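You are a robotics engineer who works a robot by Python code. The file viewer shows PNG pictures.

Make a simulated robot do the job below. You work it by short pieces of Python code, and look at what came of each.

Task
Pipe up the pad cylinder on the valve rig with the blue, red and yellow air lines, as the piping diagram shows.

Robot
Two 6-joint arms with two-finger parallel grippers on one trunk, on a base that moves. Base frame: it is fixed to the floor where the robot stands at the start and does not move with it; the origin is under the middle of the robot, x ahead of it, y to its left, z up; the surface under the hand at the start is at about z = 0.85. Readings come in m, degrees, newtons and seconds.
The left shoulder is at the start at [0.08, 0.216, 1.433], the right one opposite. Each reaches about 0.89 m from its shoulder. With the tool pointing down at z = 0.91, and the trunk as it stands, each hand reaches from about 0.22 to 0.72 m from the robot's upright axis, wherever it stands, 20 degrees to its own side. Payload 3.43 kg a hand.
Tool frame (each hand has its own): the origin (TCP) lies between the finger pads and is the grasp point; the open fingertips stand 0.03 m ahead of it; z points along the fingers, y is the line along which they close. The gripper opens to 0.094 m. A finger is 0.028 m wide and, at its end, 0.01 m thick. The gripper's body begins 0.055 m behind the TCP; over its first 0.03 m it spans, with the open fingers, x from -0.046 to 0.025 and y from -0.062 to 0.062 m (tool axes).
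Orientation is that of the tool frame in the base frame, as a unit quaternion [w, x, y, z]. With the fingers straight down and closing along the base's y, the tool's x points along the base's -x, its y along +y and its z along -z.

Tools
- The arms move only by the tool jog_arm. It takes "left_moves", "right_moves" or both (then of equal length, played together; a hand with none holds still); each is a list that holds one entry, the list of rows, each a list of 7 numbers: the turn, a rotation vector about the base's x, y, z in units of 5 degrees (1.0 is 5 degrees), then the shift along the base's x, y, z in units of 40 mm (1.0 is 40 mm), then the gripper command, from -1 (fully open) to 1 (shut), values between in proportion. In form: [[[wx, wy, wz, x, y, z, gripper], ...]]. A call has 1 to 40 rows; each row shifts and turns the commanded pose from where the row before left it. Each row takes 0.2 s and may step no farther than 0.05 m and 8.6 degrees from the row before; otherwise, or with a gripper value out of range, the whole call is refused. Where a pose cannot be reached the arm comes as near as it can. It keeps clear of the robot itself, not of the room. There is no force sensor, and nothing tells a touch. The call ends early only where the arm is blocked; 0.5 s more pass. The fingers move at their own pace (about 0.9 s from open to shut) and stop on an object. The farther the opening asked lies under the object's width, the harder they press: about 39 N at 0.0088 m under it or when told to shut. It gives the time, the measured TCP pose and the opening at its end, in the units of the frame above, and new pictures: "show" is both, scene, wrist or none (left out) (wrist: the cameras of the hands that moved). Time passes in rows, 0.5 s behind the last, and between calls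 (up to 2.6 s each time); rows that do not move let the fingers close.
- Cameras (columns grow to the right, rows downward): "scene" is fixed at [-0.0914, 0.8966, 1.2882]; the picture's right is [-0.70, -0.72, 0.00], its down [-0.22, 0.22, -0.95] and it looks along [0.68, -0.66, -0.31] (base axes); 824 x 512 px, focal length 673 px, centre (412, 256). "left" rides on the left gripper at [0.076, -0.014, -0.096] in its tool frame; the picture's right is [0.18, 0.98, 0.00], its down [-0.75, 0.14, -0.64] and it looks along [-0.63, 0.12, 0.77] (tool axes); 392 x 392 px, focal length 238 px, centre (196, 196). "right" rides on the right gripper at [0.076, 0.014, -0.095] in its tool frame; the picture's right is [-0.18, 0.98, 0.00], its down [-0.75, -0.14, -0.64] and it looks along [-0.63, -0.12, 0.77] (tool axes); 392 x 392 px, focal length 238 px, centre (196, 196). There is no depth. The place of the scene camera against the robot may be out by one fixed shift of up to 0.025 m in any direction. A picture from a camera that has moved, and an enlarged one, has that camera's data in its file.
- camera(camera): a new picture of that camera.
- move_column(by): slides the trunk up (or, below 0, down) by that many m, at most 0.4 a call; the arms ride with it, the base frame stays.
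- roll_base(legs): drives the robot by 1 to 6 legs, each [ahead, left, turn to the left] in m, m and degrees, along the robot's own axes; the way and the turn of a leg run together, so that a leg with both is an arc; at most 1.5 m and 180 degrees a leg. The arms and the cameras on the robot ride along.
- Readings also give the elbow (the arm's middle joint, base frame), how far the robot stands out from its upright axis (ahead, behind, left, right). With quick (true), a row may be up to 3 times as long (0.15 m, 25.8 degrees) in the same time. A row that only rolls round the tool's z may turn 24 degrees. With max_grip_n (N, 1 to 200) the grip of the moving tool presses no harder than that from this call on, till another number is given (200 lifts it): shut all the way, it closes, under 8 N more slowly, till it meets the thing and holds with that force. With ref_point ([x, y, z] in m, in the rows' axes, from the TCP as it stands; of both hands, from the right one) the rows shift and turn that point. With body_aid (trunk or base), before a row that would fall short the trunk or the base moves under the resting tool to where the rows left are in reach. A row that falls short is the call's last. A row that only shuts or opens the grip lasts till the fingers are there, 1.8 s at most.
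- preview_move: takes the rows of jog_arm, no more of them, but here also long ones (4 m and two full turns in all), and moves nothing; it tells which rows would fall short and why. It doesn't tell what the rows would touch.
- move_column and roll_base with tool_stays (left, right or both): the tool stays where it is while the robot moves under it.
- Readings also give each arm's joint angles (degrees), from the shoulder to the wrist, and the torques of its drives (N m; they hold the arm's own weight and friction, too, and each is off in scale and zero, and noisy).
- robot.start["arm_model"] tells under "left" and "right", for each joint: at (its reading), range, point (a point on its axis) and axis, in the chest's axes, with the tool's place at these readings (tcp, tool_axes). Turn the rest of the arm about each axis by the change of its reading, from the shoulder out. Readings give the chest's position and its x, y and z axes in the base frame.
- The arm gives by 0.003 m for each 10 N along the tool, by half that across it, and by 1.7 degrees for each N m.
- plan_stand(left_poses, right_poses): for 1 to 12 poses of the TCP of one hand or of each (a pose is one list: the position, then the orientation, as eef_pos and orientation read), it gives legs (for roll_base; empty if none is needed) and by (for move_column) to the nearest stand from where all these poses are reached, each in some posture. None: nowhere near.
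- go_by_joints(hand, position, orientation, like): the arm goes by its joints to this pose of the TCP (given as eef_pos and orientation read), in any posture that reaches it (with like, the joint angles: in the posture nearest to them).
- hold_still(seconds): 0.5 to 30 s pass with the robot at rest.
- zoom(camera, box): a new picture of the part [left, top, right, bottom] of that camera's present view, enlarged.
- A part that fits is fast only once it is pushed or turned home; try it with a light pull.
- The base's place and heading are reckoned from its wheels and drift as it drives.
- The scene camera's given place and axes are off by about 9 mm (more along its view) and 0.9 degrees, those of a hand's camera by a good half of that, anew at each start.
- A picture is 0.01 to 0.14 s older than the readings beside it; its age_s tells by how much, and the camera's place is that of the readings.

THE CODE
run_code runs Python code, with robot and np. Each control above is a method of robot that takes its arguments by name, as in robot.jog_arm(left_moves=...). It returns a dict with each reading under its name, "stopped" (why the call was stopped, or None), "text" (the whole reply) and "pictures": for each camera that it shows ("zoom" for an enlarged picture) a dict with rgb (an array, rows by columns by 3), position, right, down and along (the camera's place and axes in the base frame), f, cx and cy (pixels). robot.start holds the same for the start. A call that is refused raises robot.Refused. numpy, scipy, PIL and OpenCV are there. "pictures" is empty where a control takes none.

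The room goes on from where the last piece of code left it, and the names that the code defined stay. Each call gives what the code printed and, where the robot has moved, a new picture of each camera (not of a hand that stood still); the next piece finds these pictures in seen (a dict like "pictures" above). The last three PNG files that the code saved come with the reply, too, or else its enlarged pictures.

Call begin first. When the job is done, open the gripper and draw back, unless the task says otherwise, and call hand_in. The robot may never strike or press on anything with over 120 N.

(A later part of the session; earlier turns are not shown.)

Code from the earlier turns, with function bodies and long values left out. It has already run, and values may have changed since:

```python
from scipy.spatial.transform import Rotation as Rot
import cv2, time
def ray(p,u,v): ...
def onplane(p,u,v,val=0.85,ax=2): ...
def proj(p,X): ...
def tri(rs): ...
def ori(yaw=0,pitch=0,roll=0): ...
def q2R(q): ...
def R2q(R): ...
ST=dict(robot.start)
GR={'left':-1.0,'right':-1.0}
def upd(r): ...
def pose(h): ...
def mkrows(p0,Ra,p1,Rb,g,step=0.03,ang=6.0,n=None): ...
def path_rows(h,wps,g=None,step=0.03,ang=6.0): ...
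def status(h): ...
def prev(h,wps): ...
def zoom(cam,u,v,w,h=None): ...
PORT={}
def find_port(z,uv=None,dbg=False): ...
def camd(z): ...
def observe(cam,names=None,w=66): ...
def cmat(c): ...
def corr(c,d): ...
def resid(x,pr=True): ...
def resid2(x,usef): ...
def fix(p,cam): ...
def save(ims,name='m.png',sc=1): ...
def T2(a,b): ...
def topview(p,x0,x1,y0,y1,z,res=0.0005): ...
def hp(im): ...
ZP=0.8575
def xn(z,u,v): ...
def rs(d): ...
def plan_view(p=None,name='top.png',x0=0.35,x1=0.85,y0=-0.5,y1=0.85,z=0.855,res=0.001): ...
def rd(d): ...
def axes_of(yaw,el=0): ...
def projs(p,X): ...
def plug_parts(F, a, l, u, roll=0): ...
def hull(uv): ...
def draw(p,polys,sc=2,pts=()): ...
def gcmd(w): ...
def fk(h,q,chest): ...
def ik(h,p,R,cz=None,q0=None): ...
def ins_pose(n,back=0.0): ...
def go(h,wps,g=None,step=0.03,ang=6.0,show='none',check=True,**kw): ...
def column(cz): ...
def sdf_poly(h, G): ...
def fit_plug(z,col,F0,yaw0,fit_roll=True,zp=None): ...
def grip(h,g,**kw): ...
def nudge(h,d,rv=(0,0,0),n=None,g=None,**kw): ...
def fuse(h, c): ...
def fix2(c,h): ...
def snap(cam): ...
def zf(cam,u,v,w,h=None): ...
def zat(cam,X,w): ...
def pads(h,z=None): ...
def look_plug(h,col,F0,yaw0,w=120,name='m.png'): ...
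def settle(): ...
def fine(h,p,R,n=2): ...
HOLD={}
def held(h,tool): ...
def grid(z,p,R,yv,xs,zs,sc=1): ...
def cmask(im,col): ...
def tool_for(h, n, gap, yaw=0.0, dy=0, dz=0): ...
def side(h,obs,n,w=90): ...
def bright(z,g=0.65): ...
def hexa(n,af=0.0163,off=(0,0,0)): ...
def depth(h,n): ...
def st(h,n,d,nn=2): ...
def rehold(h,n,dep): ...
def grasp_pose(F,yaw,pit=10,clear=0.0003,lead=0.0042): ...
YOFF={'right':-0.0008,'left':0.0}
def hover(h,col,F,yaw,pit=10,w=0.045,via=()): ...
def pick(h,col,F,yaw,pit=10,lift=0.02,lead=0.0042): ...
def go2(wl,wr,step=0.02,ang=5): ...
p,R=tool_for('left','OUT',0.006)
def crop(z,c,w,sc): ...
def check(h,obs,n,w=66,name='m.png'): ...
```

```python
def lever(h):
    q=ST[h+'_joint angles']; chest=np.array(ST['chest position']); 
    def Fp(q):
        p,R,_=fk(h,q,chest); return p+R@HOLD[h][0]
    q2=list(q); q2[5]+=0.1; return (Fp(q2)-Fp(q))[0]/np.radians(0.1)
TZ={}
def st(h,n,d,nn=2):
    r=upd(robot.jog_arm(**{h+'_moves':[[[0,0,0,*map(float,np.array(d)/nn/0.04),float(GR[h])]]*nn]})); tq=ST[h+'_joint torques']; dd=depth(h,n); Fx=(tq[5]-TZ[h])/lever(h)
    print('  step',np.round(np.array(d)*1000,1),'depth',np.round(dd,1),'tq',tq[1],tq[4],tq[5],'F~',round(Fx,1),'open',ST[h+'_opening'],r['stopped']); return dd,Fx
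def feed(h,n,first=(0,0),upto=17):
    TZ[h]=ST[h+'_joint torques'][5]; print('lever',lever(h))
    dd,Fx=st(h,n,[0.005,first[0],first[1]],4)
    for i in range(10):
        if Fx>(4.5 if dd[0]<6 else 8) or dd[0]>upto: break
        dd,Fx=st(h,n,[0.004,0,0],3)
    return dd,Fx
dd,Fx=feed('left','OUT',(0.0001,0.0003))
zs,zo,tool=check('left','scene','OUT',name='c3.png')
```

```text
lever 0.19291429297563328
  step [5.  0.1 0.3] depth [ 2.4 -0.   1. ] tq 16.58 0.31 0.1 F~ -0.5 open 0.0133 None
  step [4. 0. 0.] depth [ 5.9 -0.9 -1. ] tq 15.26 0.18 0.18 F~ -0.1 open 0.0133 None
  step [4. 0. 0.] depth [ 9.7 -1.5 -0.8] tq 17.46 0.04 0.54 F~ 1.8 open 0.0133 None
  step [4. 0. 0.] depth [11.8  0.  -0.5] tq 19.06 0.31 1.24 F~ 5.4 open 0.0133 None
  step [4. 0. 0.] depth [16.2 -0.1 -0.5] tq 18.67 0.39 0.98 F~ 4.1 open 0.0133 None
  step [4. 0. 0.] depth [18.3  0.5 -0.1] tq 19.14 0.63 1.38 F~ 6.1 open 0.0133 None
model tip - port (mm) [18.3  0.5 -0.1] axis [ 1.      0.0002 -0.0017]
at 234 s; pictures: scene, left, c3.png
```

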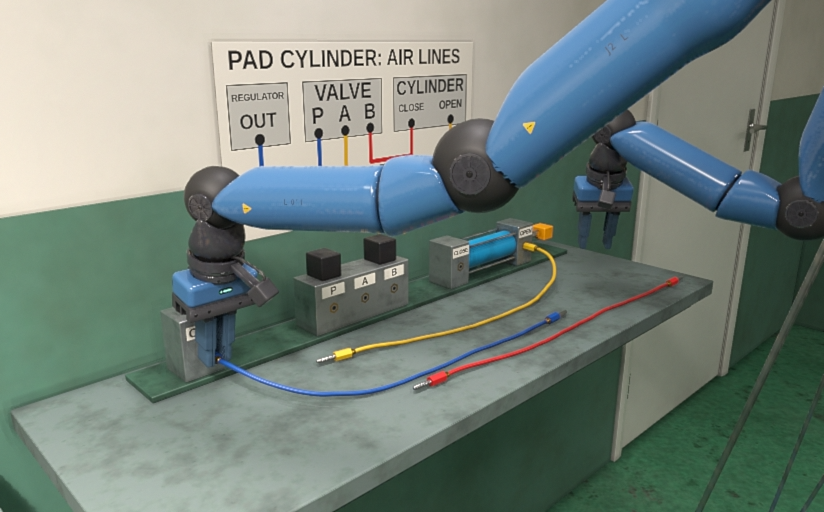

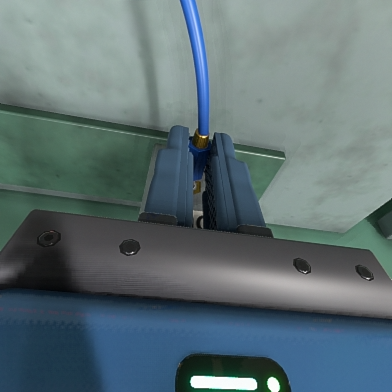

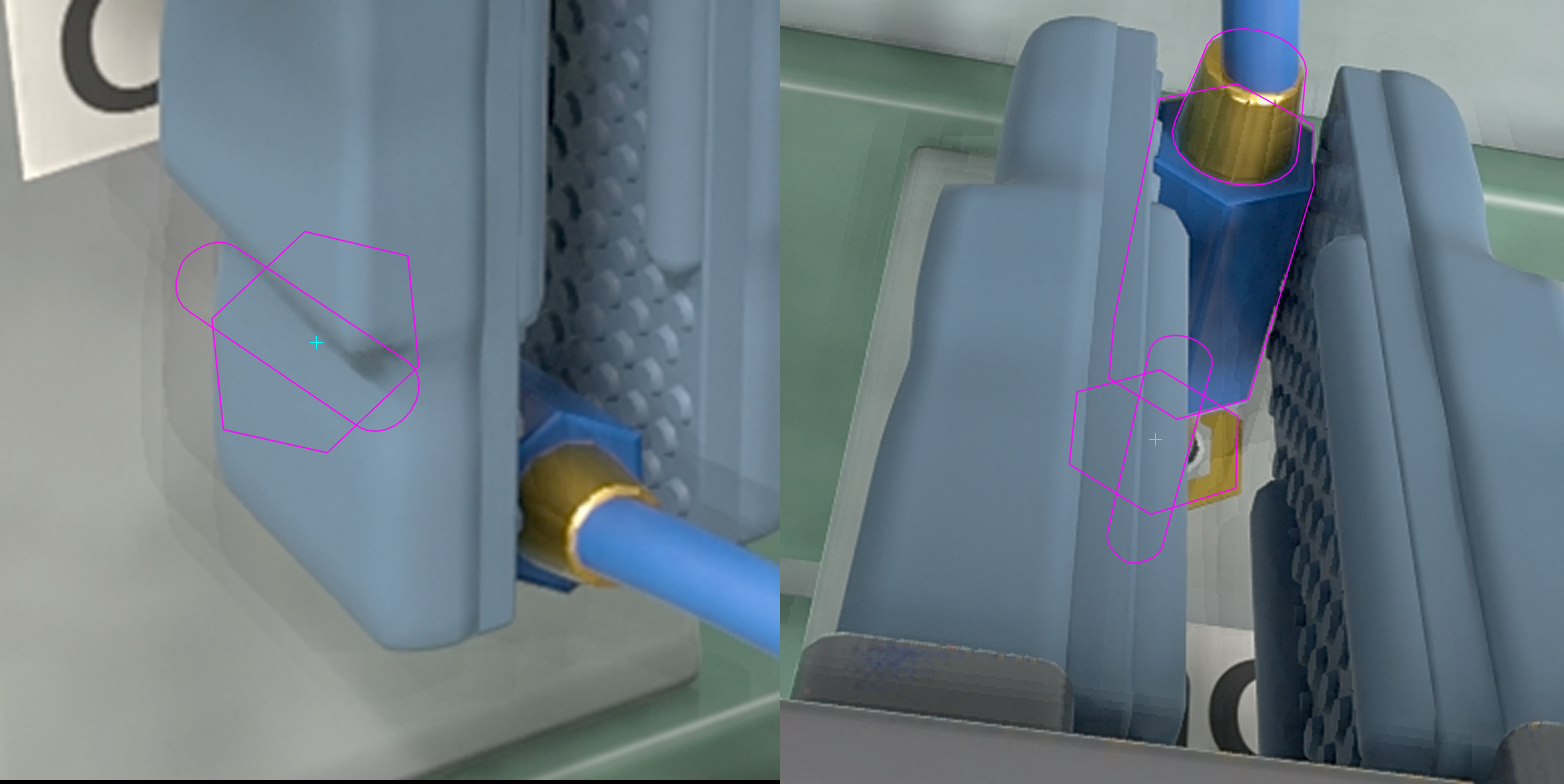

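```python
def home(h,n,Fmax=19):
    for i in range(14):
        dd,Fx=st(h,n,[0.003,0,0])
        if Fx>Fmax or dd[0]>35: break
    return dd,Fx
def pulltest(h,n,Fx,Fp=-12):
    d0=depth(h,n)[0]
    st(h,n,[-0.00065*Fx,0,0],5)
    for i in range(9):
        dd,Fx=st(h,n,[-0.002,0,0])
        if Fx<Fp or dd[0]<d0-2.5: break
    settle(); d1=depth(h,n)[0]; ok=(Fx<Fp and d1>d0-1.6); print('pull test: depth %.1f -> %.1f at %.1f N'%(d0,d1,Fx),'HOLDS' if ok else 'SLID'); return ok,Fx
dd,Fx=home('left','OUT')
z1=zat('left',PORT['OUT']-[0.012,0,0],100); s1=zat('scene',PORT['OUT']+[0,0,0.06],200)
ok,Fx=pulltest('left','OUT',Fx)
z2=zat('left',PORT['OUT']-[0.012,0,0],100)
save([bright(z1)['rgb'],bright(z2)['rgb'],s1['rgb']],'c4.png')
```

```text
step [3. 0. 0.] depth [19.3 -0.3 -0.2] tq 21.23 0.91 2.14 F~ 10.0 open 0.0133 None
  step [3. 0. 0.] depth [20.5  0.3 -0.3] tq 21.38 1.19 2.45 F~ 11.6 open 0.0133 None
  step [3. 0. 0.] depth [26.   0.1 -1. ] tq 20.94 1.07 2.14 F~ 10.0 open 0.0133 None
  step [3. 0. 0.] depth [28.1  0.4 -1.1] tq 20.33 1.01 2.04 F~ 9.5 open 0.0133 None
  step [3. 0. 0.] depth [30.9  0.3 -0.7] tq 21.05 1.17 2.21 F~ 10.3 open 0.0133 None
  step [3. 0. 0.] depth [31.3  0.1 -0.3] tq 22.93 1.18 3.15 F~ 15.1 open 0.0133 None
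  step [3. 0. 0.] depth [30.8 -0.2 -1.2] tq 25.1 1.83 4.25 F~ 20.7 open 0.0133 None
  step [-13.4   0.    0. ] depth [31.   0.3 -0.6] tq 18.1 0.34 0.65 F~ 2.4 open 0.0133 None
  step [-2.  0.  0.] depth [30.7  0.4 -0.4] tq 16.28 -0.16 -0.28 F~ -2.4 open 0.0133 None
  step [-2.  0.  0.] depth [31.  -0.4 -1. ] tq 15.39 -0.47 -0.94 F~ -5.8 open 0.0133 None
  step [-2.  0.  0.] depth [28.1 -0.5 -1.1] tq 15.93 -0.63 -1.32 F~ -7.8 open 0.0133 None
pull test: depth 30.8 -> 27.8 at -7.8 N SLID
at 242 s; pictures: scene, left, c4.png
```

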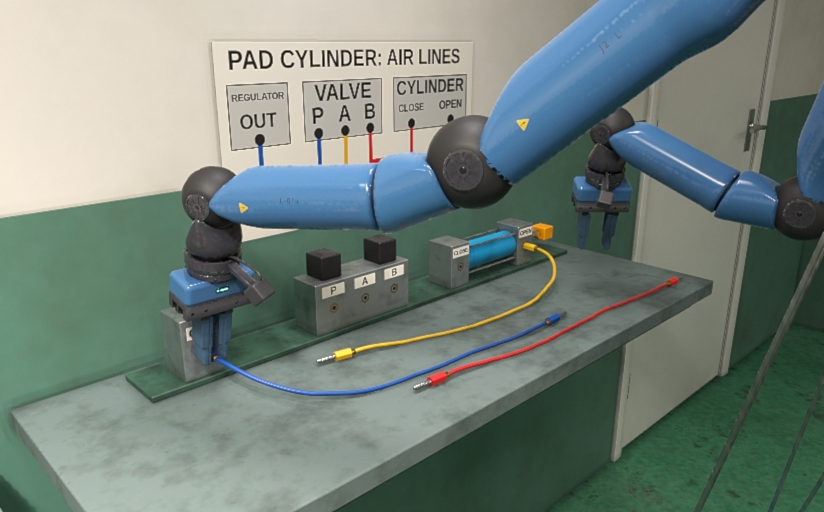

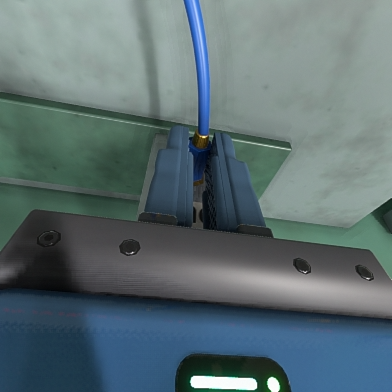

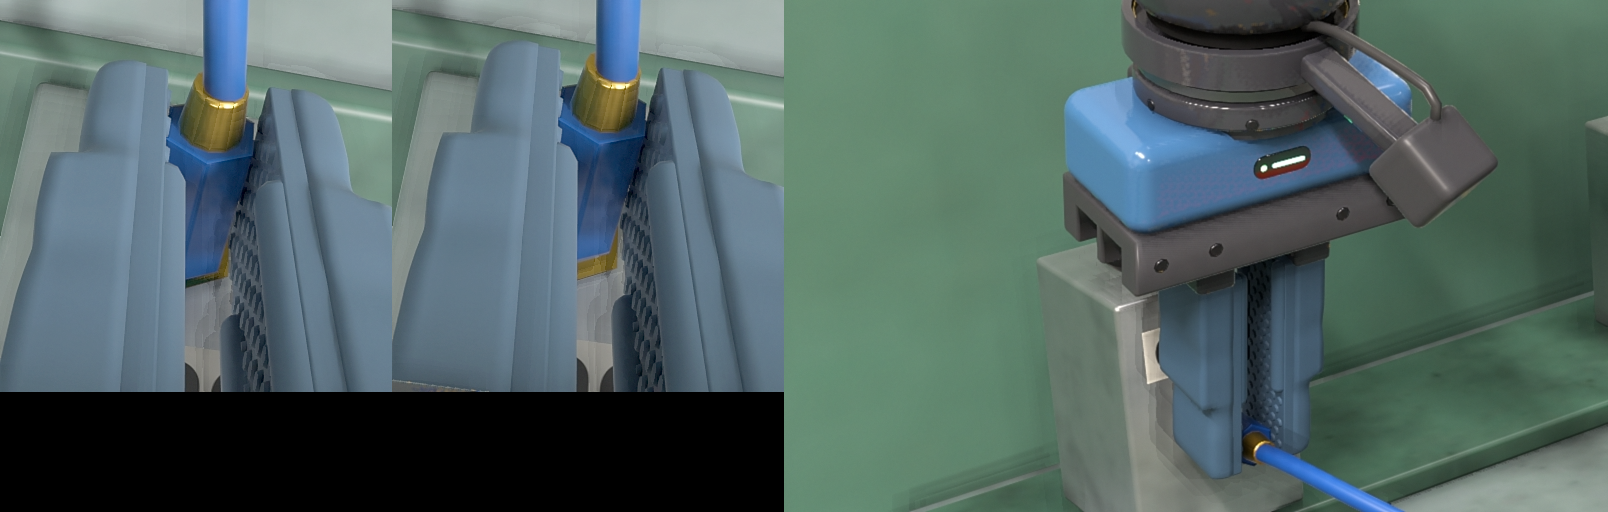

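```python
def st(h,n,d,nn=2,level=True):
    pt,Rt=snap(h)['tool']; F,a,l,u=held(h,(pt,Rt)); rv=np.zeros(3)
    if level:
        el=np.degrees(np.arcsin(a[2])); rv[1]=np.clip(el*0.7,-0.6,0.6) if abs(el)>0.25 else 0
    dt=np.array(d,float)+(Rot.from_rotvec(rv,degrees=True).as_matrix()-np.eye(3))@(pt-F)
    r=upd(robot.jog_arm(**{h+'_moves':[[[*map(float,rv/nn/5),*map(float,dt/nn/0.04),float(GR[h])]]*nn]})); tq=ST[h+'_joint torques']
    F,a,l,u=held(h,snap(h)['tool']); dd=(F+0.03*a-PORT[n])*1000; Fx=(tq[5]-TZ[h])/lever(h)
    print('  step',np.round(np.array(d)*1000,1),'depth',np.round(dd,1),'el %.1f'%np.degrees(np.arcsin(a[2])),'tq',tq[1],tq[4],tq[5],'F~',round(Fx,1),'open',ST[h+'_opening'],r['stopped']); return dd,Fx
st('left','OUT',[0.012,0,0],5)
IM=[]
for i in range(10):
    dd,Fx=st('left','OUT',[0.003,0,0]); IM.append(bright(zoom('left',198,185,66))['rgb'])
    if Fx>30 or dd[0]>35: break
settle(); IM.append(bright(zoom('left',198,185,66))['rgb'])
save([i[:,96:296] for i in IM],'c5.png')
```

```text
step [12.  0.  0.] depth [28.2  0.5 -0.6] el -0.9 tq 21.44 0.82 2.25 F~ 10.5 open 0.0133 None
  step [3. 0. 0.] depth [30.1 -0.7 -0.6] el -0.4 tq 22.3 1.24 2.92 F~ 14.0 open 0.0133 None
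  step [3. 0. 0.] depth [29.7 -0.6 -0.7] el -0.6 tq 24.0 1.53 3.42 F~ 16.5 open 0.0133 None
  step [3. 0. 0.] depth [29.7 -0.5 -0.3] el -0.3 tq 24.84 2.24 4.38 F~ 21.4 open 0.0133 None
  step [3. 0. 0.] depth [30.2 -0.1 -1. ] el -0.5 tq 27.16 2.6 5.28 F~ 26.0 open 0.0133 None
  step [3. 0. 0.] depth [30.5 -0.5 -1.3] el -0.7 tq 28.83 3.41 6.74 F~ 33.4 open 0.0133 None
at 248 s; pictures: scene, right, left, c5.png
```

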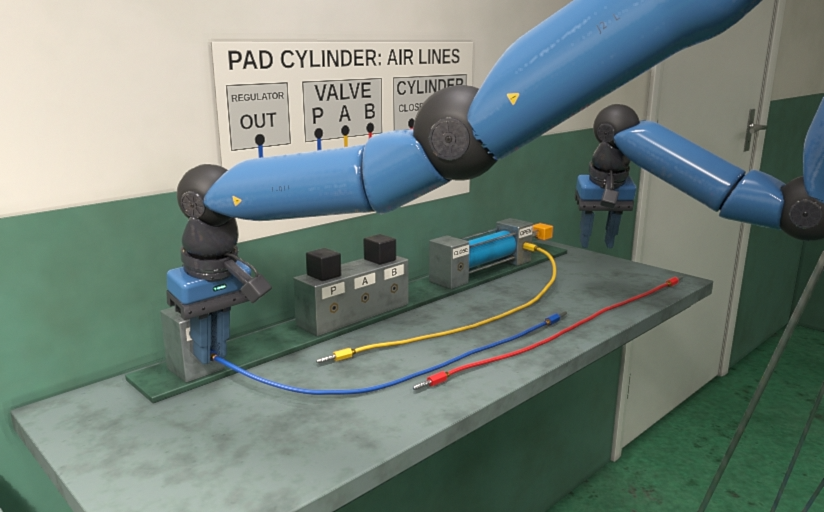

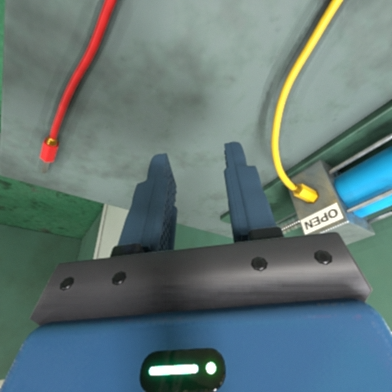

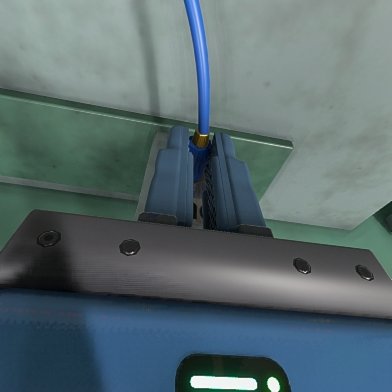

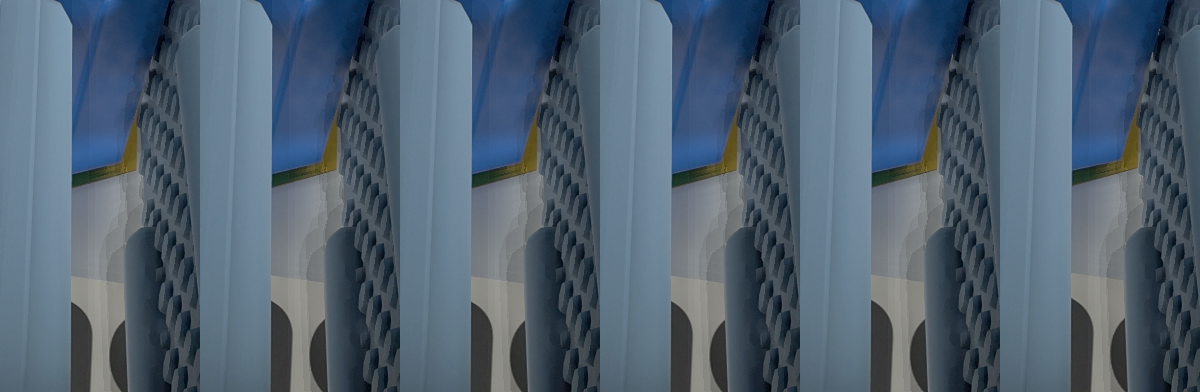

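```python
def pulltest(h,n,Fx,Fp=-12):
    d0=depth(h,n)[0]
    for i in range(8):
        if Fx<4: break
        dd,Fx=st(h,n,[-min(0.006,0.0005*Fx),0,0],3)
    for i in range(10):
        dd,Fx=st(h,n,[-0.002,0,0])
        if Fx<Fp or dd[0]<d0-2.5: break
    settle(); d1=depth(h,n)[0]; ok=(Fx<Fp and d1>d0-1.6); print('pull test: depth %.1f -> %.1f at %.1f N'%(d0,d1,Fx),'HOLDS' if ok else 'SLID'); return ok,Fx
ok,Fx=pulltest('left','OUT',Fx)
save([IM[-1],bright(zoom('left',198,185,66))['rgb']],'c6.png',1.5)
```

```text
step [-6.  0.  0.] depth [31.1  0.5 -0.3] el -0.1 tq 24.88 2.67 4.81 F~ 23.7 open 0.0133 None
  step [-6.  0.  0.] depth [32.6  0.4 -0.8] el 0.7 tq 21.77 1.68 2.85 F~ 13.7 open 0.0133 None
  step [-6.  0.  0.] depth [31.4 -0.3 -0.8] el 1.1 tq 17.9 0.63 0.94 F~ 3.9 open 0.0133 None
  step [-2.  0.  0.] depth [31.7  0.5 -1.2] el 1.1 tq 17.71 0.53 -0.12 F~ -1.6 open 0.0133 None
  step [-2.  0.  0.] depth [32.1  1.  -1. ] el 0.5 tq 14.83 0.03 -0.91 F~ -5.7 open 0.0133 None
  step [-2.  0.  0.] depth [31.7  0.4 -1.3] el 0.7 tq 13.9 -0.58 -1.46 F~ -8.5 open 0.0133 None
  step [-2.  0.  0.] depth [28.5 -0.3 -0.6] el 0.5 tq 13.99 -0.87 -1.58 F~ -9.1 open 0.0133 None
pull test: depth 31.7 -> 28.8 at -9.1 N SLID
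at 253 s; pictures: scene, right, left, c6.png
```

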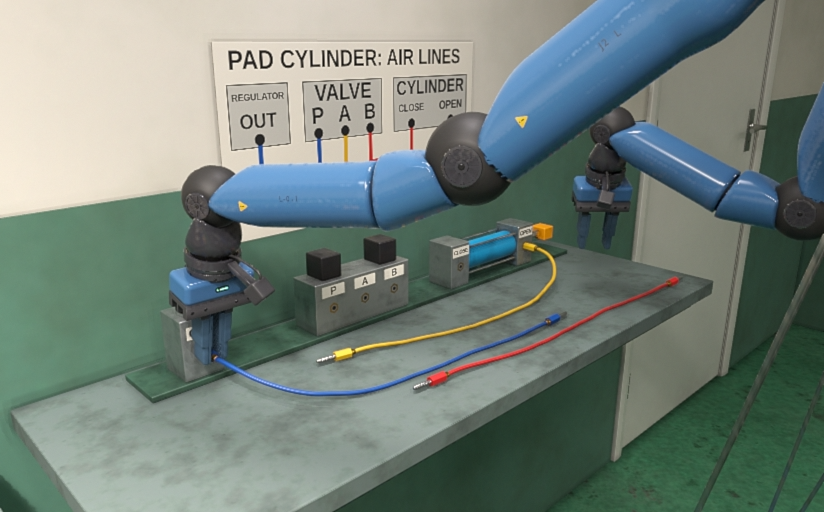

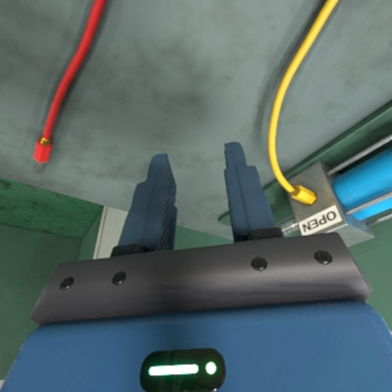

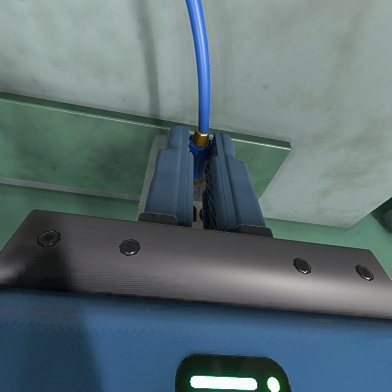

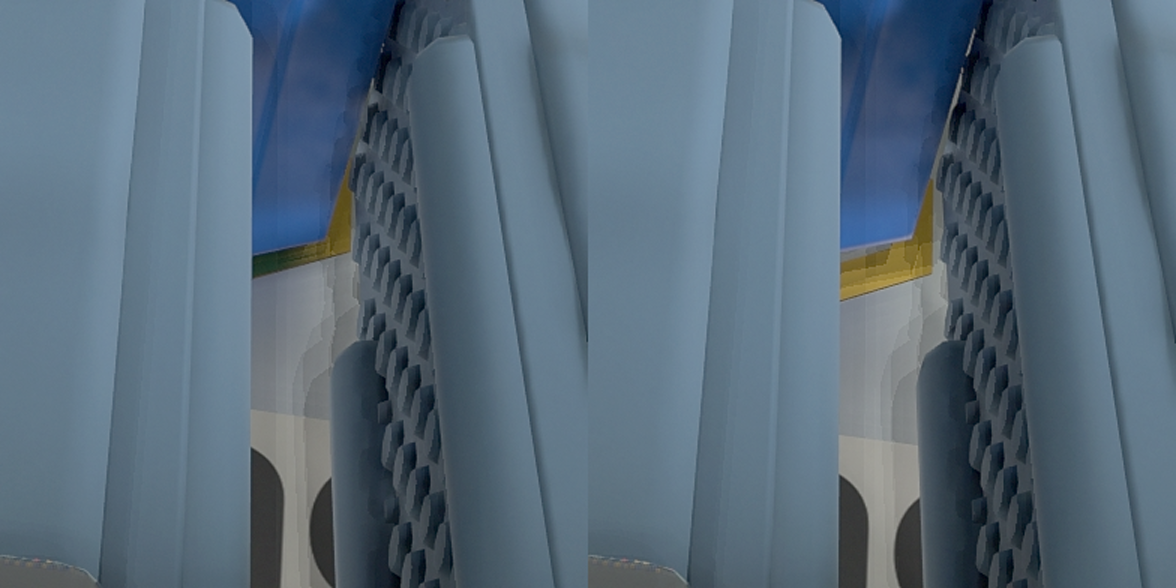

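```python
for i in range(4):
    dd,Fx=st('left','OUT',[-0.002,0,0])
    if Fx<-13 or dd[0]<23: break
save([bright(zoom('left',198,185,66))['rgb']],'c7.png',1.5)
```

```text
step [-2.  0.  0.] depth [27.8 -0.2 -0.6] el 0.2 tq 14.99 -0.84 -1.38 F~ -8.1 open 0.0132 None
  step [-2.  0.  0.] depth [25.6 -0.3  0.5] el 0.4 tq 13.44 -0.83 -1.55 F~ -9.0 open 0.0132 None
  step [-2.  0.  0.] depth [23.5 -0.2 -0.5] el 0.1 tq 14.35 -0.8 -1.5 F~ -8.7 open 0.0132 None
  step [-2.  0.  0.] depth [22.6 -0.4  0.1] el 0.1 tq 13.91 -0.67 -1.5 F~ -8.7 open 0.0132 None
at 256 s; pictures: scene, left, c7.png
```

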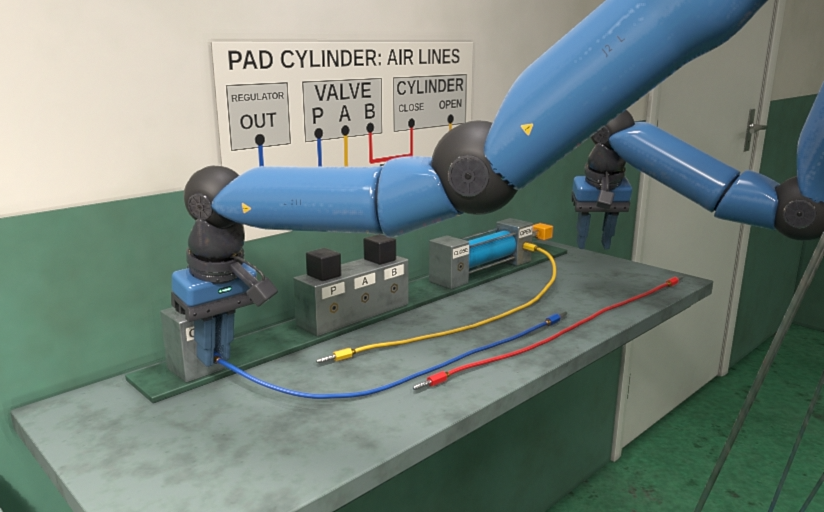

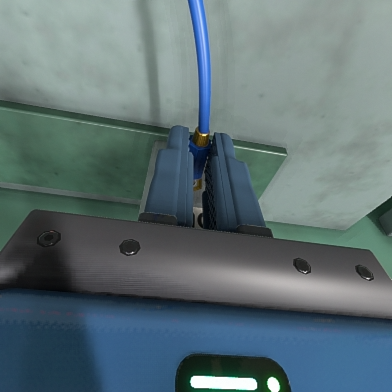

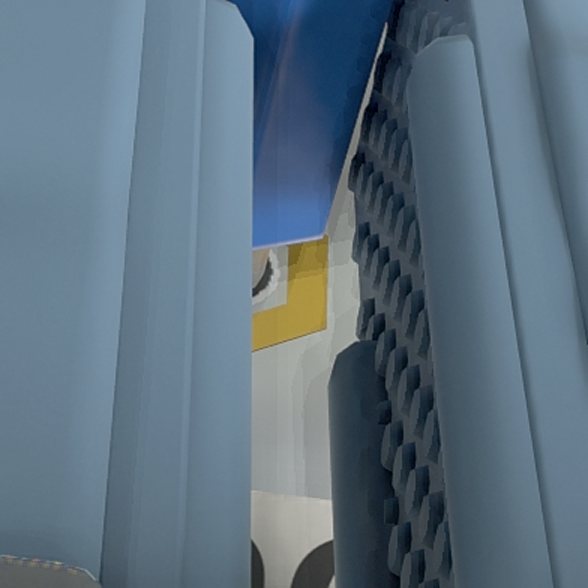

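```python
st('left','OUT',[0.012,0,0],5)
dd,Fx=home('left','OUT',24)
def relax(h,n,Fx):
    for i in range(10):
        if abs(Fx)<2.5: break
        dd,Fx=st(h,n,[-np.clip(0.00055*Fx,-0.006,0.006),0,0],3)
    return Fx
relax('left','OUT',Fx)
grip('left',gcmd(0.035))
nudge('left',[-0.02,0,0.003],n=4); nudge('left',[-0.02,0,0.06],n=5)
def seat_view(obs,n,w=66):
    X=PORT[n]-np.array([0.012,0,0]); z=zat(obs,X,w if obs!='scene' else 138); sc=2
    if obs=='scene': z=crop(z,proj(z,X),260,3); sc=3
    return draw(bright(z),[plug_parts(PORT[n],*axes_of(0))[0]],sc=sc)
save([seat_view('scene','OUT'),seat_view('left','OUT')],'c8.png')
```

```text
step [12.  0.  0.] depth [21.   0.1 -0.5] el -1.1 tq 20.6 1.16 2.31 F~ 10.8 open 0.0132 None
  step [3. 0. 0.] depth [24.   0.6 -0.9] el -0.8 tq 20.95 1.54 2.45 F~ 11.5 open 0.0126 None
  step [3. 0. 0.] depth [25.7  0.1 -1.4] el -0.7 tq 21.54 1.55 2.87 F~ 13.7 open 0.0125 None
  step [3. 0. 0.] depth [29.4  0.4  0.8] el -0.1 tq 22.21 1.81 3.23 F~ 15.6 open 0.0123 None
  step [3. 0. 0.] depth [31.3  0.6 -0.1] el -0.1 tq 22.12 1.87 3.3 F~ 15.9 open 0.0122 None
  step [3. 0. 0.] depth [31.4  0.5 -0.1] el -0.2 tq 23.14 1.83 3.91 F~ 19.0 open 0.0122 None
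  step [3. 0. 0.] depth [31.8  0.9 -0.5] el -0.7 tq 26.04 2.53 5.15 F~ 25.3 open 0.0122 None
  step [-6.  0.  0.] depth [31.9  0.4  0.3] el 0.2 tq 22.17 1.63 3.27 F~ 15.8 open 0.012 None
  step [-6.  0.  0.] depth [31.8  0.2  1.4] el 1.0 tq 18.48 0.8 1.2 F~ 5.2 open 0.0119 None
  step [-2.9  0.   0. ] depth [31.9  0.4  1.6] el 0.9 tq 16.66 0.37 0.47 F~ 1.4 open 0.012 None
left t 264.7 [0.7076 0.5081 0.9267] yaw 0.3 pitch 12.7 roll -0.0 open 0.035 q [29.8, 43.3, 0.0, 41.8, 6.6, -74.2, -30.7] stop None
left t 265.8 [0.6869 0.5072 0.9306] yaw 0.3 pitch 12.7 roll -0.0 open 0.035 q [30.8, 38.2, 0.0, 51.7, 6.7, -79.0, -31.2] stop None
left t 267.3 [0.6663 0.5082 0.989 ] yaw 0.3 pitch 12.7 roll -0.0 open 0.035 q [31.8, 34.6, 0.0, 68.7, 6.8, -92.5, -30.6] stop None
at 267 s; pictures: scene, left, c8.png
```

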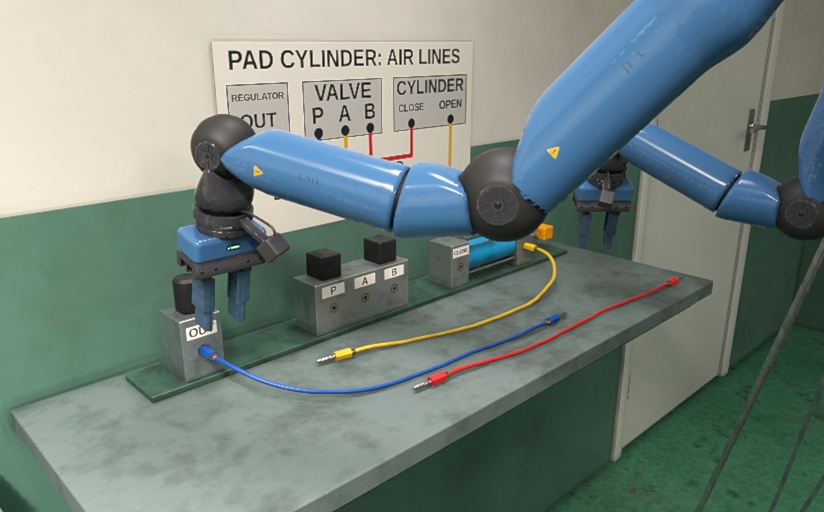

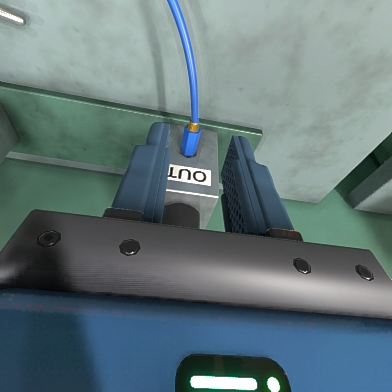

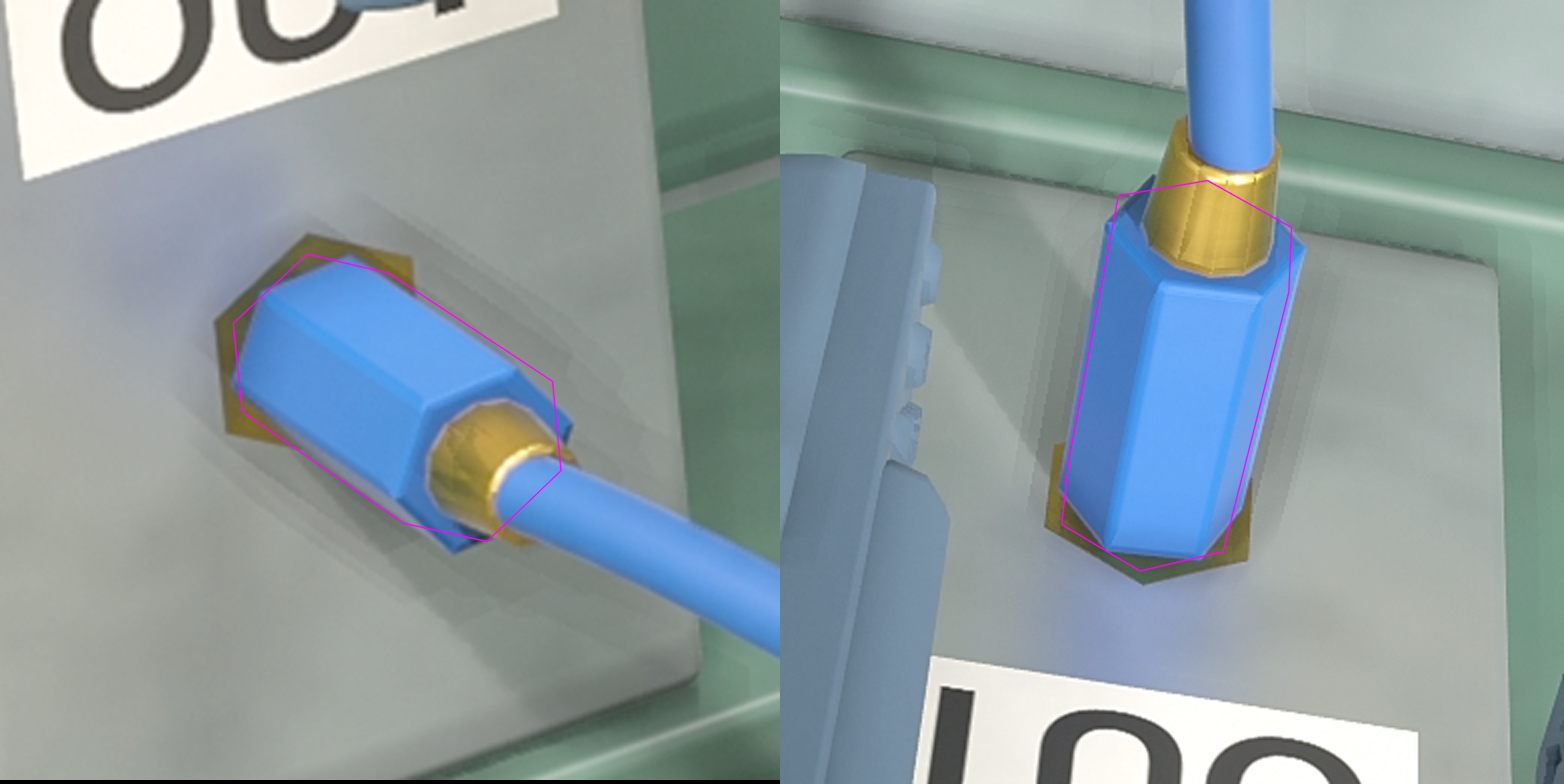

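```python
go('left',[([0.62,0.45,1.0],ori(0,20))])
def regrip(h,n,pit=12,lead=0.006,zt=0.019,w=0.035):
    s,c=np.sin(np.radians(pit)),np.cos(np.radians(pit)); R=ori(0,pit)
    fw=0.03*s+0.014*c+lead; xt=-(fw-zt*s)/c
    HOLD[h]=(np.array([xt,YOFF[h],zt]),np.array([-c,0,s])); p=PORT[n]-R@HOLD[h][0]
    go(h,[(p+[-0.02,0,0.07],R),(p+[-0.003,0,0.03],R)],g=gcmd(w)); go(h,[(p+[-0.001,0,0.003],R)],step=0.01); fine(h,p,R); settle(); fine(h,p,R); settle()
    TZ[h]=ST[h+'_joint torques'][5]; print('depth',depth(h,n),ST[h+'_joint torques'])
    grip(h,1.0); settle(); print('depth',depth(h,n),ST[h+'_joint torques'])
regrip('right','OPEN')
im0=bright(zoom('right',196,195,66))['rgb']
ok,Fx=pulltest('right','OPEN',0,-13)
im1=bright(zoom('right',196,195,66))['rgb']
save([im0,im1],'c9.png',1.5)
```

```text
left t 268.3 [0.6216 0.4488 0.9998] yaw -0.1 pitch 20.0 roll 0.0 open 0.035 q [30.3, 19.8, 0.0, 93.6, 10.0, -95.8, -27.8] stop None
right t 270.7 [ 0.7047 -0.2168  0.9465] yaw -0.1 pitch 11.8 roll 0.2 open 0.0356 q [0.3, 26.1, 0.0, 75.2, 0.3, -89.4, -0.1] stop None
right t 271.7 [ 0.7045 -0.2179  0.9167] yaw 0.4 pitch 12.1 roll -0.2 open 0.0356 q [0.3, 25.7, 0.0, 70.7, 0.0, -84.2, -0.6] stop None
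fine [ 1.7  0.  -2. ] [ 0.16  0.09 -0.42]
right t 272.3 [ 0.7061 -0.2174  0.9141] yaw -0.3 pitch 12.2 roll -0.2 open 0.0356 q [0.2, 26.0, 0.0, 69.7, -0.1, -83.6, 0.0] stop None
fine [0.7 0.3 0.3] [0.2  0.15 0.13]
right t 273.7 [ 0.7061 -0.2171  0.9142] yaw -0.2 pitch 11.7 roll 0.3 open 0.0356 q [0.4, 26.3, 0.0, 69.3, 0.3, -83.9, -0.2] stop None
depth [29.3758  0.3304 -0.8334] [0.31, 22.06, 0.57, 6.87, -0.03, 0.19, 0.03]
right t 275.1 [ 0.706  -0.2169  0.9137] yaw -0.2 pitch 11.7 roll 0.3 open 0.0131 q [0.3, 26.4, 0.0, 69.2, 0.3, -83.9, -0.1] stop None
depth [29.5578  0.431  -1.3181] [0.11, 22.71, 0.61, 6.92, 0.0, 0.21, -0.05]
  step [-2.  0.  0.] depth [29.4 -0.2  0.5] el 0.2 tq 20.77 0.14 -0.51 F~ -3.3 open 0.0131 None
  step [-2.  0.  0.] depth [29.3 -0.2  0.4] el 0.1 tq 17.64 -0.01 -1.12 F~ -6.1 open 0.0131 None
  step [-2.  0.  0.] depth [29.7  0.1  0.5] el 0.3 tq 15.0 0.13 -1.63 F~ -8.5 open 0.0131 None
  step [-2.  0.  0.] depth [28.8  0.1 -0.1] el 0.3 tq 14.81 0.23 -1.93 F~ -9.9 open 0.0131 None
  step [-2.  0.  0.] depth [25.9 -0.6 -0.6] el -0.2 tq 16.3 0.14 -1.45 F~ -7.6 open 0.0131 None
pull test: depth 29.6 -> 25.9 at -7.6 N SLID
at 280 s; pictures: scene, right, left, c9.png
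```

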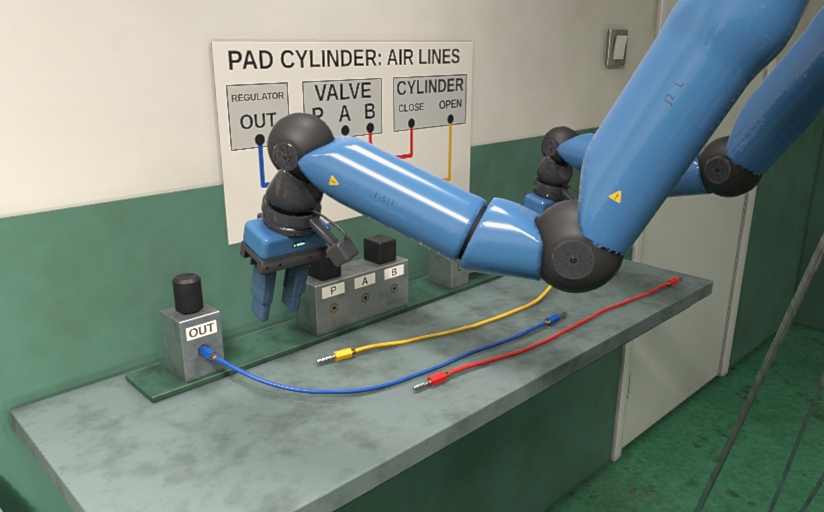

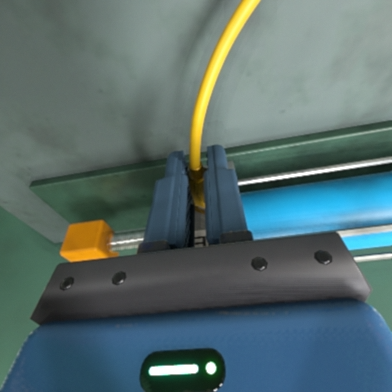

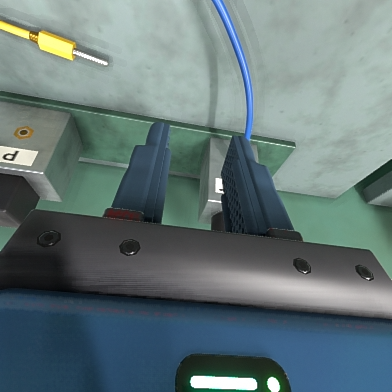

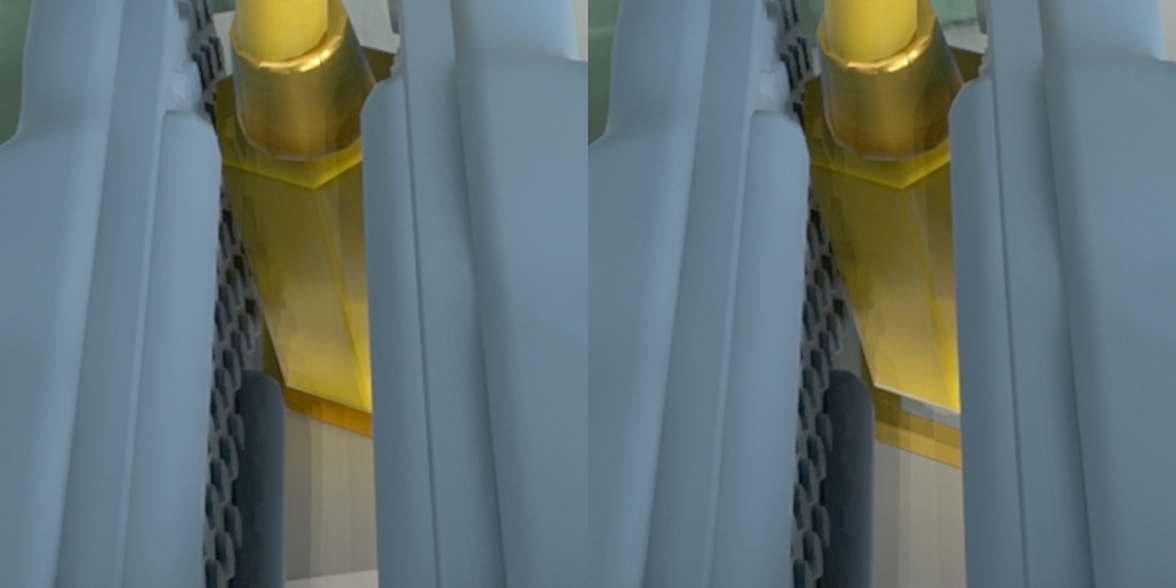

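```python
st('right','OPEN',[0.011,0,0],5)
dd,Fx=home('right','OPEN',20)
def lightpull(h,n,Fx):
    im0=bright(zoom(h,197,190,66))['rgb']; d0=depth(h,n)[0]
    Fx=relax(h,n,Fx)
    for i in range(4):
        dd,Fx=st(h,n,[-0.0015,0,0])
        if Fx<-4: break
    im1=bright(zoom(h,197,190,66))['rgb']; print('light pull %.1f N: depth %.1f -> %.1f'%(Fx,d0,dd[0]))
    dd,Fx=st(h,n,[0.010,0,0],4); dd,Fx=home(h,n,15); relax(h,n,Fx)
    return im0,im1
def letgo(h):
    grip(h,gcmd(0.035)); nudge(h,[-0.006,0,0.02],n=3); nudge(h,[-0.03,0,0.045],n=4)
im0,im1=lightpull('right','OPEN',Fx)
letgo('right')
save([im0,im1,cv2.resize(seat_view('right','OPEN'),(392,392))],'c10.png',1.35)
```

```text
step [11.  0.  0.] depth [27.7 -0.  -0.5] el -0.8 tq 26.77 0.15 1.75 F~ 7.2 open 0.0131 None
  step [3. 0. 0.] depth [29.3 -0.  -0.4] el -0.2 tq 27.45 0.17 2.01 F~ 8.5 open 0.0131 None
  step [3. 0. 0.] depth [29.8 -0.2 -0.6] el -0.3 tq 31.25 0.07 2.67 F~ 11.5 open 0.0131 None
  step [3. 0. 0.] depth [29.8 -0.1 -0.7] el -0.4 tq 33.5 0.31 3.7 F~ 16.3 open 0.0131 None
  step [3. 0. 0.] depth [30.   0.3  0. ] el -0.5 tq 37.27 0.09 4.43 F~ 19.7 open 0.0131 None
  step [3. 0. 0.] depth [30.   0.3  0. ] el -0.5 tq 39.92 0.29 5.34 F~ 23.9 open 0.0131 None
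  step [-6.  0.  0.] depth [29.5 -0.3 -0.6] el 0.1 tq 34.0 0.35 3.77 F~ 16.7 open 0.0131 None
  step [-6.  0.  0.] depth [30.2  0.3  0.6] el 0.6 tq 26.57 0.38 1.8 F~ 7.5 open 0.0131 None
  step [-4.1  0.   0. ] depth [30.2  0.5  0.5] el 0.8 tq 22.31 0.36 0.48 F~ 1.4 open 0.0131 None
  step [-1.5  0.   0. ] depth [30.8  0.1  0.4] el 0.5 tq 19.18 0.2 -0.25 F~ -2.1 open 0.0131 None
  step [-1.5  0.   0. ] depth [30.3 -0.9  0.2] el 0.3 tq 17.15 0.47 -0.99 F~ -5.5 open 0.0131 None
light pull -5.5 N: depth 30.0 -> 30.3
  step [10.  0.  0.] depth [29.6 -0.4 -0.2] el -0.6 tq 29.37 0.28 2.27 F~ 9.7 open 0.0131 None
  step [3. 0. 0.] depth [30.   0.2 -0.1] el -0.5 tq 33.15 0.24 3.38 F~ 14.8 open 0.0131 None
  step [3. 0. 0.] depth [29.9  0.2 -0.3] el -0.6 tq 36.17 0.32 4.37 F~ 19.4 open 0.0131 None
  step [-6.  0.  0.] depth [30.   0.5 -0.3] el -0.2 tq 29.68 0.4 3.04 F~ 13.3 open 0.0131 None
  step [-6.  0.  0.] depth [30.5  0.3  0. ] el 0.4 tq 22.93 0.46 1.15 F~ 4.5 open 0.0131 None
  step [-2.5  0.   0. ] depth [30.6 -0.4 -0.1] el 0.6 tq 20.25 0.4 0.09 F~ -0.5 open 0.0131 None
right t 293.7 [ 0.705  -0.2164  0.9125] yaw -0.3 pitch 12.9 roll 0.5 open 0.0353 q [0.3, 25.3, 0.0, 70.6, 0.3, -83.0, 0.1] stop None
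right t 294.8 [ 0.701  -0.2172  0.9327] yaw -0.3 pitch 12.9 roll 0.5 open 0.0353 q [0.3, 24.5, 0.0, 75.4, 0.3, -87.0, 0.2] stop None
right t 296.1 [ 0.6706 -0.2177  0.979 ] yaw -0.3 pitch 12.9 roll 0.5 open 0.0353 q [0.4, 20.6, 0.0, 89.5, 0.3, -97.2, 0.2] stop None
at 296 s; pictures: scene, right, c10.png
```

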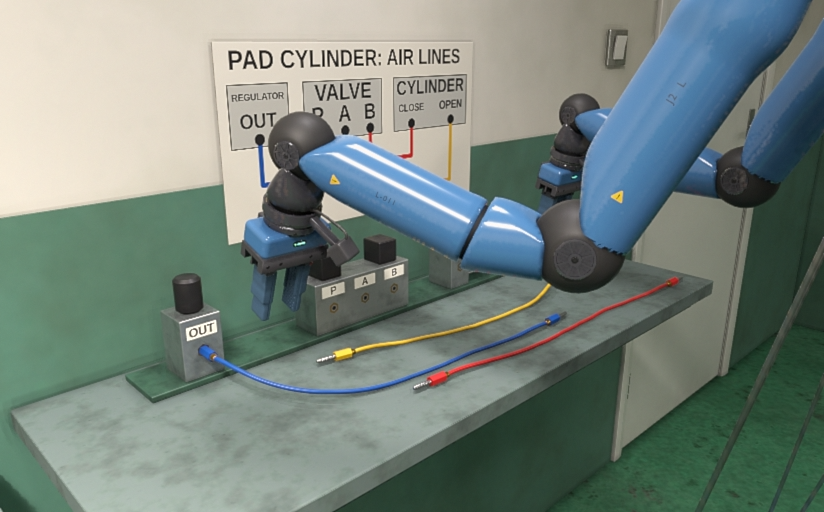

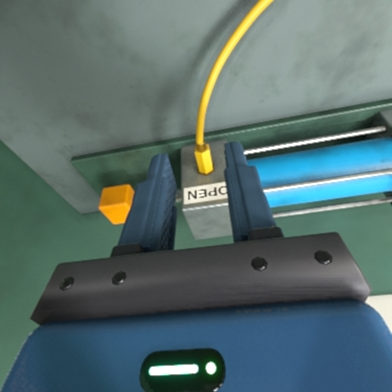

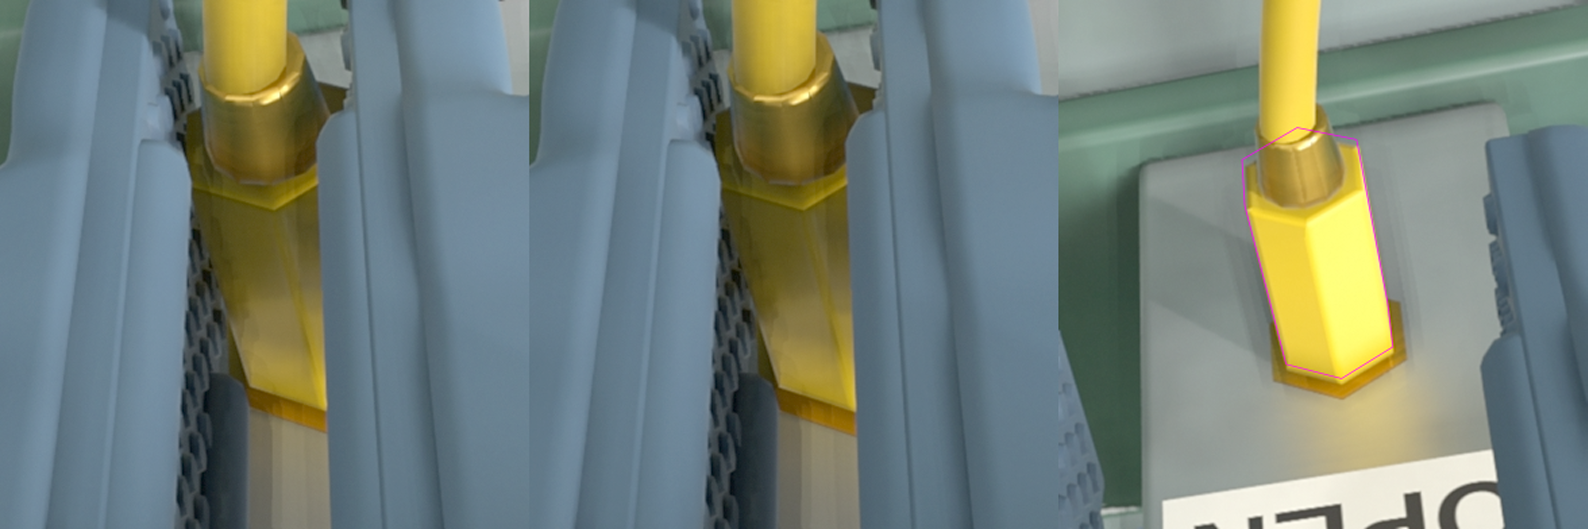

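```python
go('right',[([0.60,-0.22,1.0],ori(0,20))])
F0=np.array([0.664,0.333,ZP])
F0,y0=look_plug('left','yellow',F0,85,name='h0.png')
Fl,yl=hover('left','yellow',F0,y0,pit=7,via=[([0.62,0.36,0.97],ori(50,12)),([0.645,0.32,0.95],ori(80,8))])
```

```text
right t 297.2 [ 0.5985 -0.2193  1.0001] yaw 0.1 pitch 20.1 roll -0.2 open 0.0353 q [0.5, 6.8, 0.0, 111.5, -0.1, -98.2, -0.6] stop None
plug [0.6609 0.3348 0.8575] 79.5 -8.5
left t 301.1 [0.6542 0.3123 0.9144] yaw 79.4 pitch 7.1 roll 0.1 open 0.045 q [8.1, 24.4, 0.0, 72.8, -6.9, -94.9, 70.5] stop None
plug [0.6607 0.3356 0.8575] 79.6 -11.8
at 301 s; pictures: scene, right, left, h0.png, hover_left.png
```

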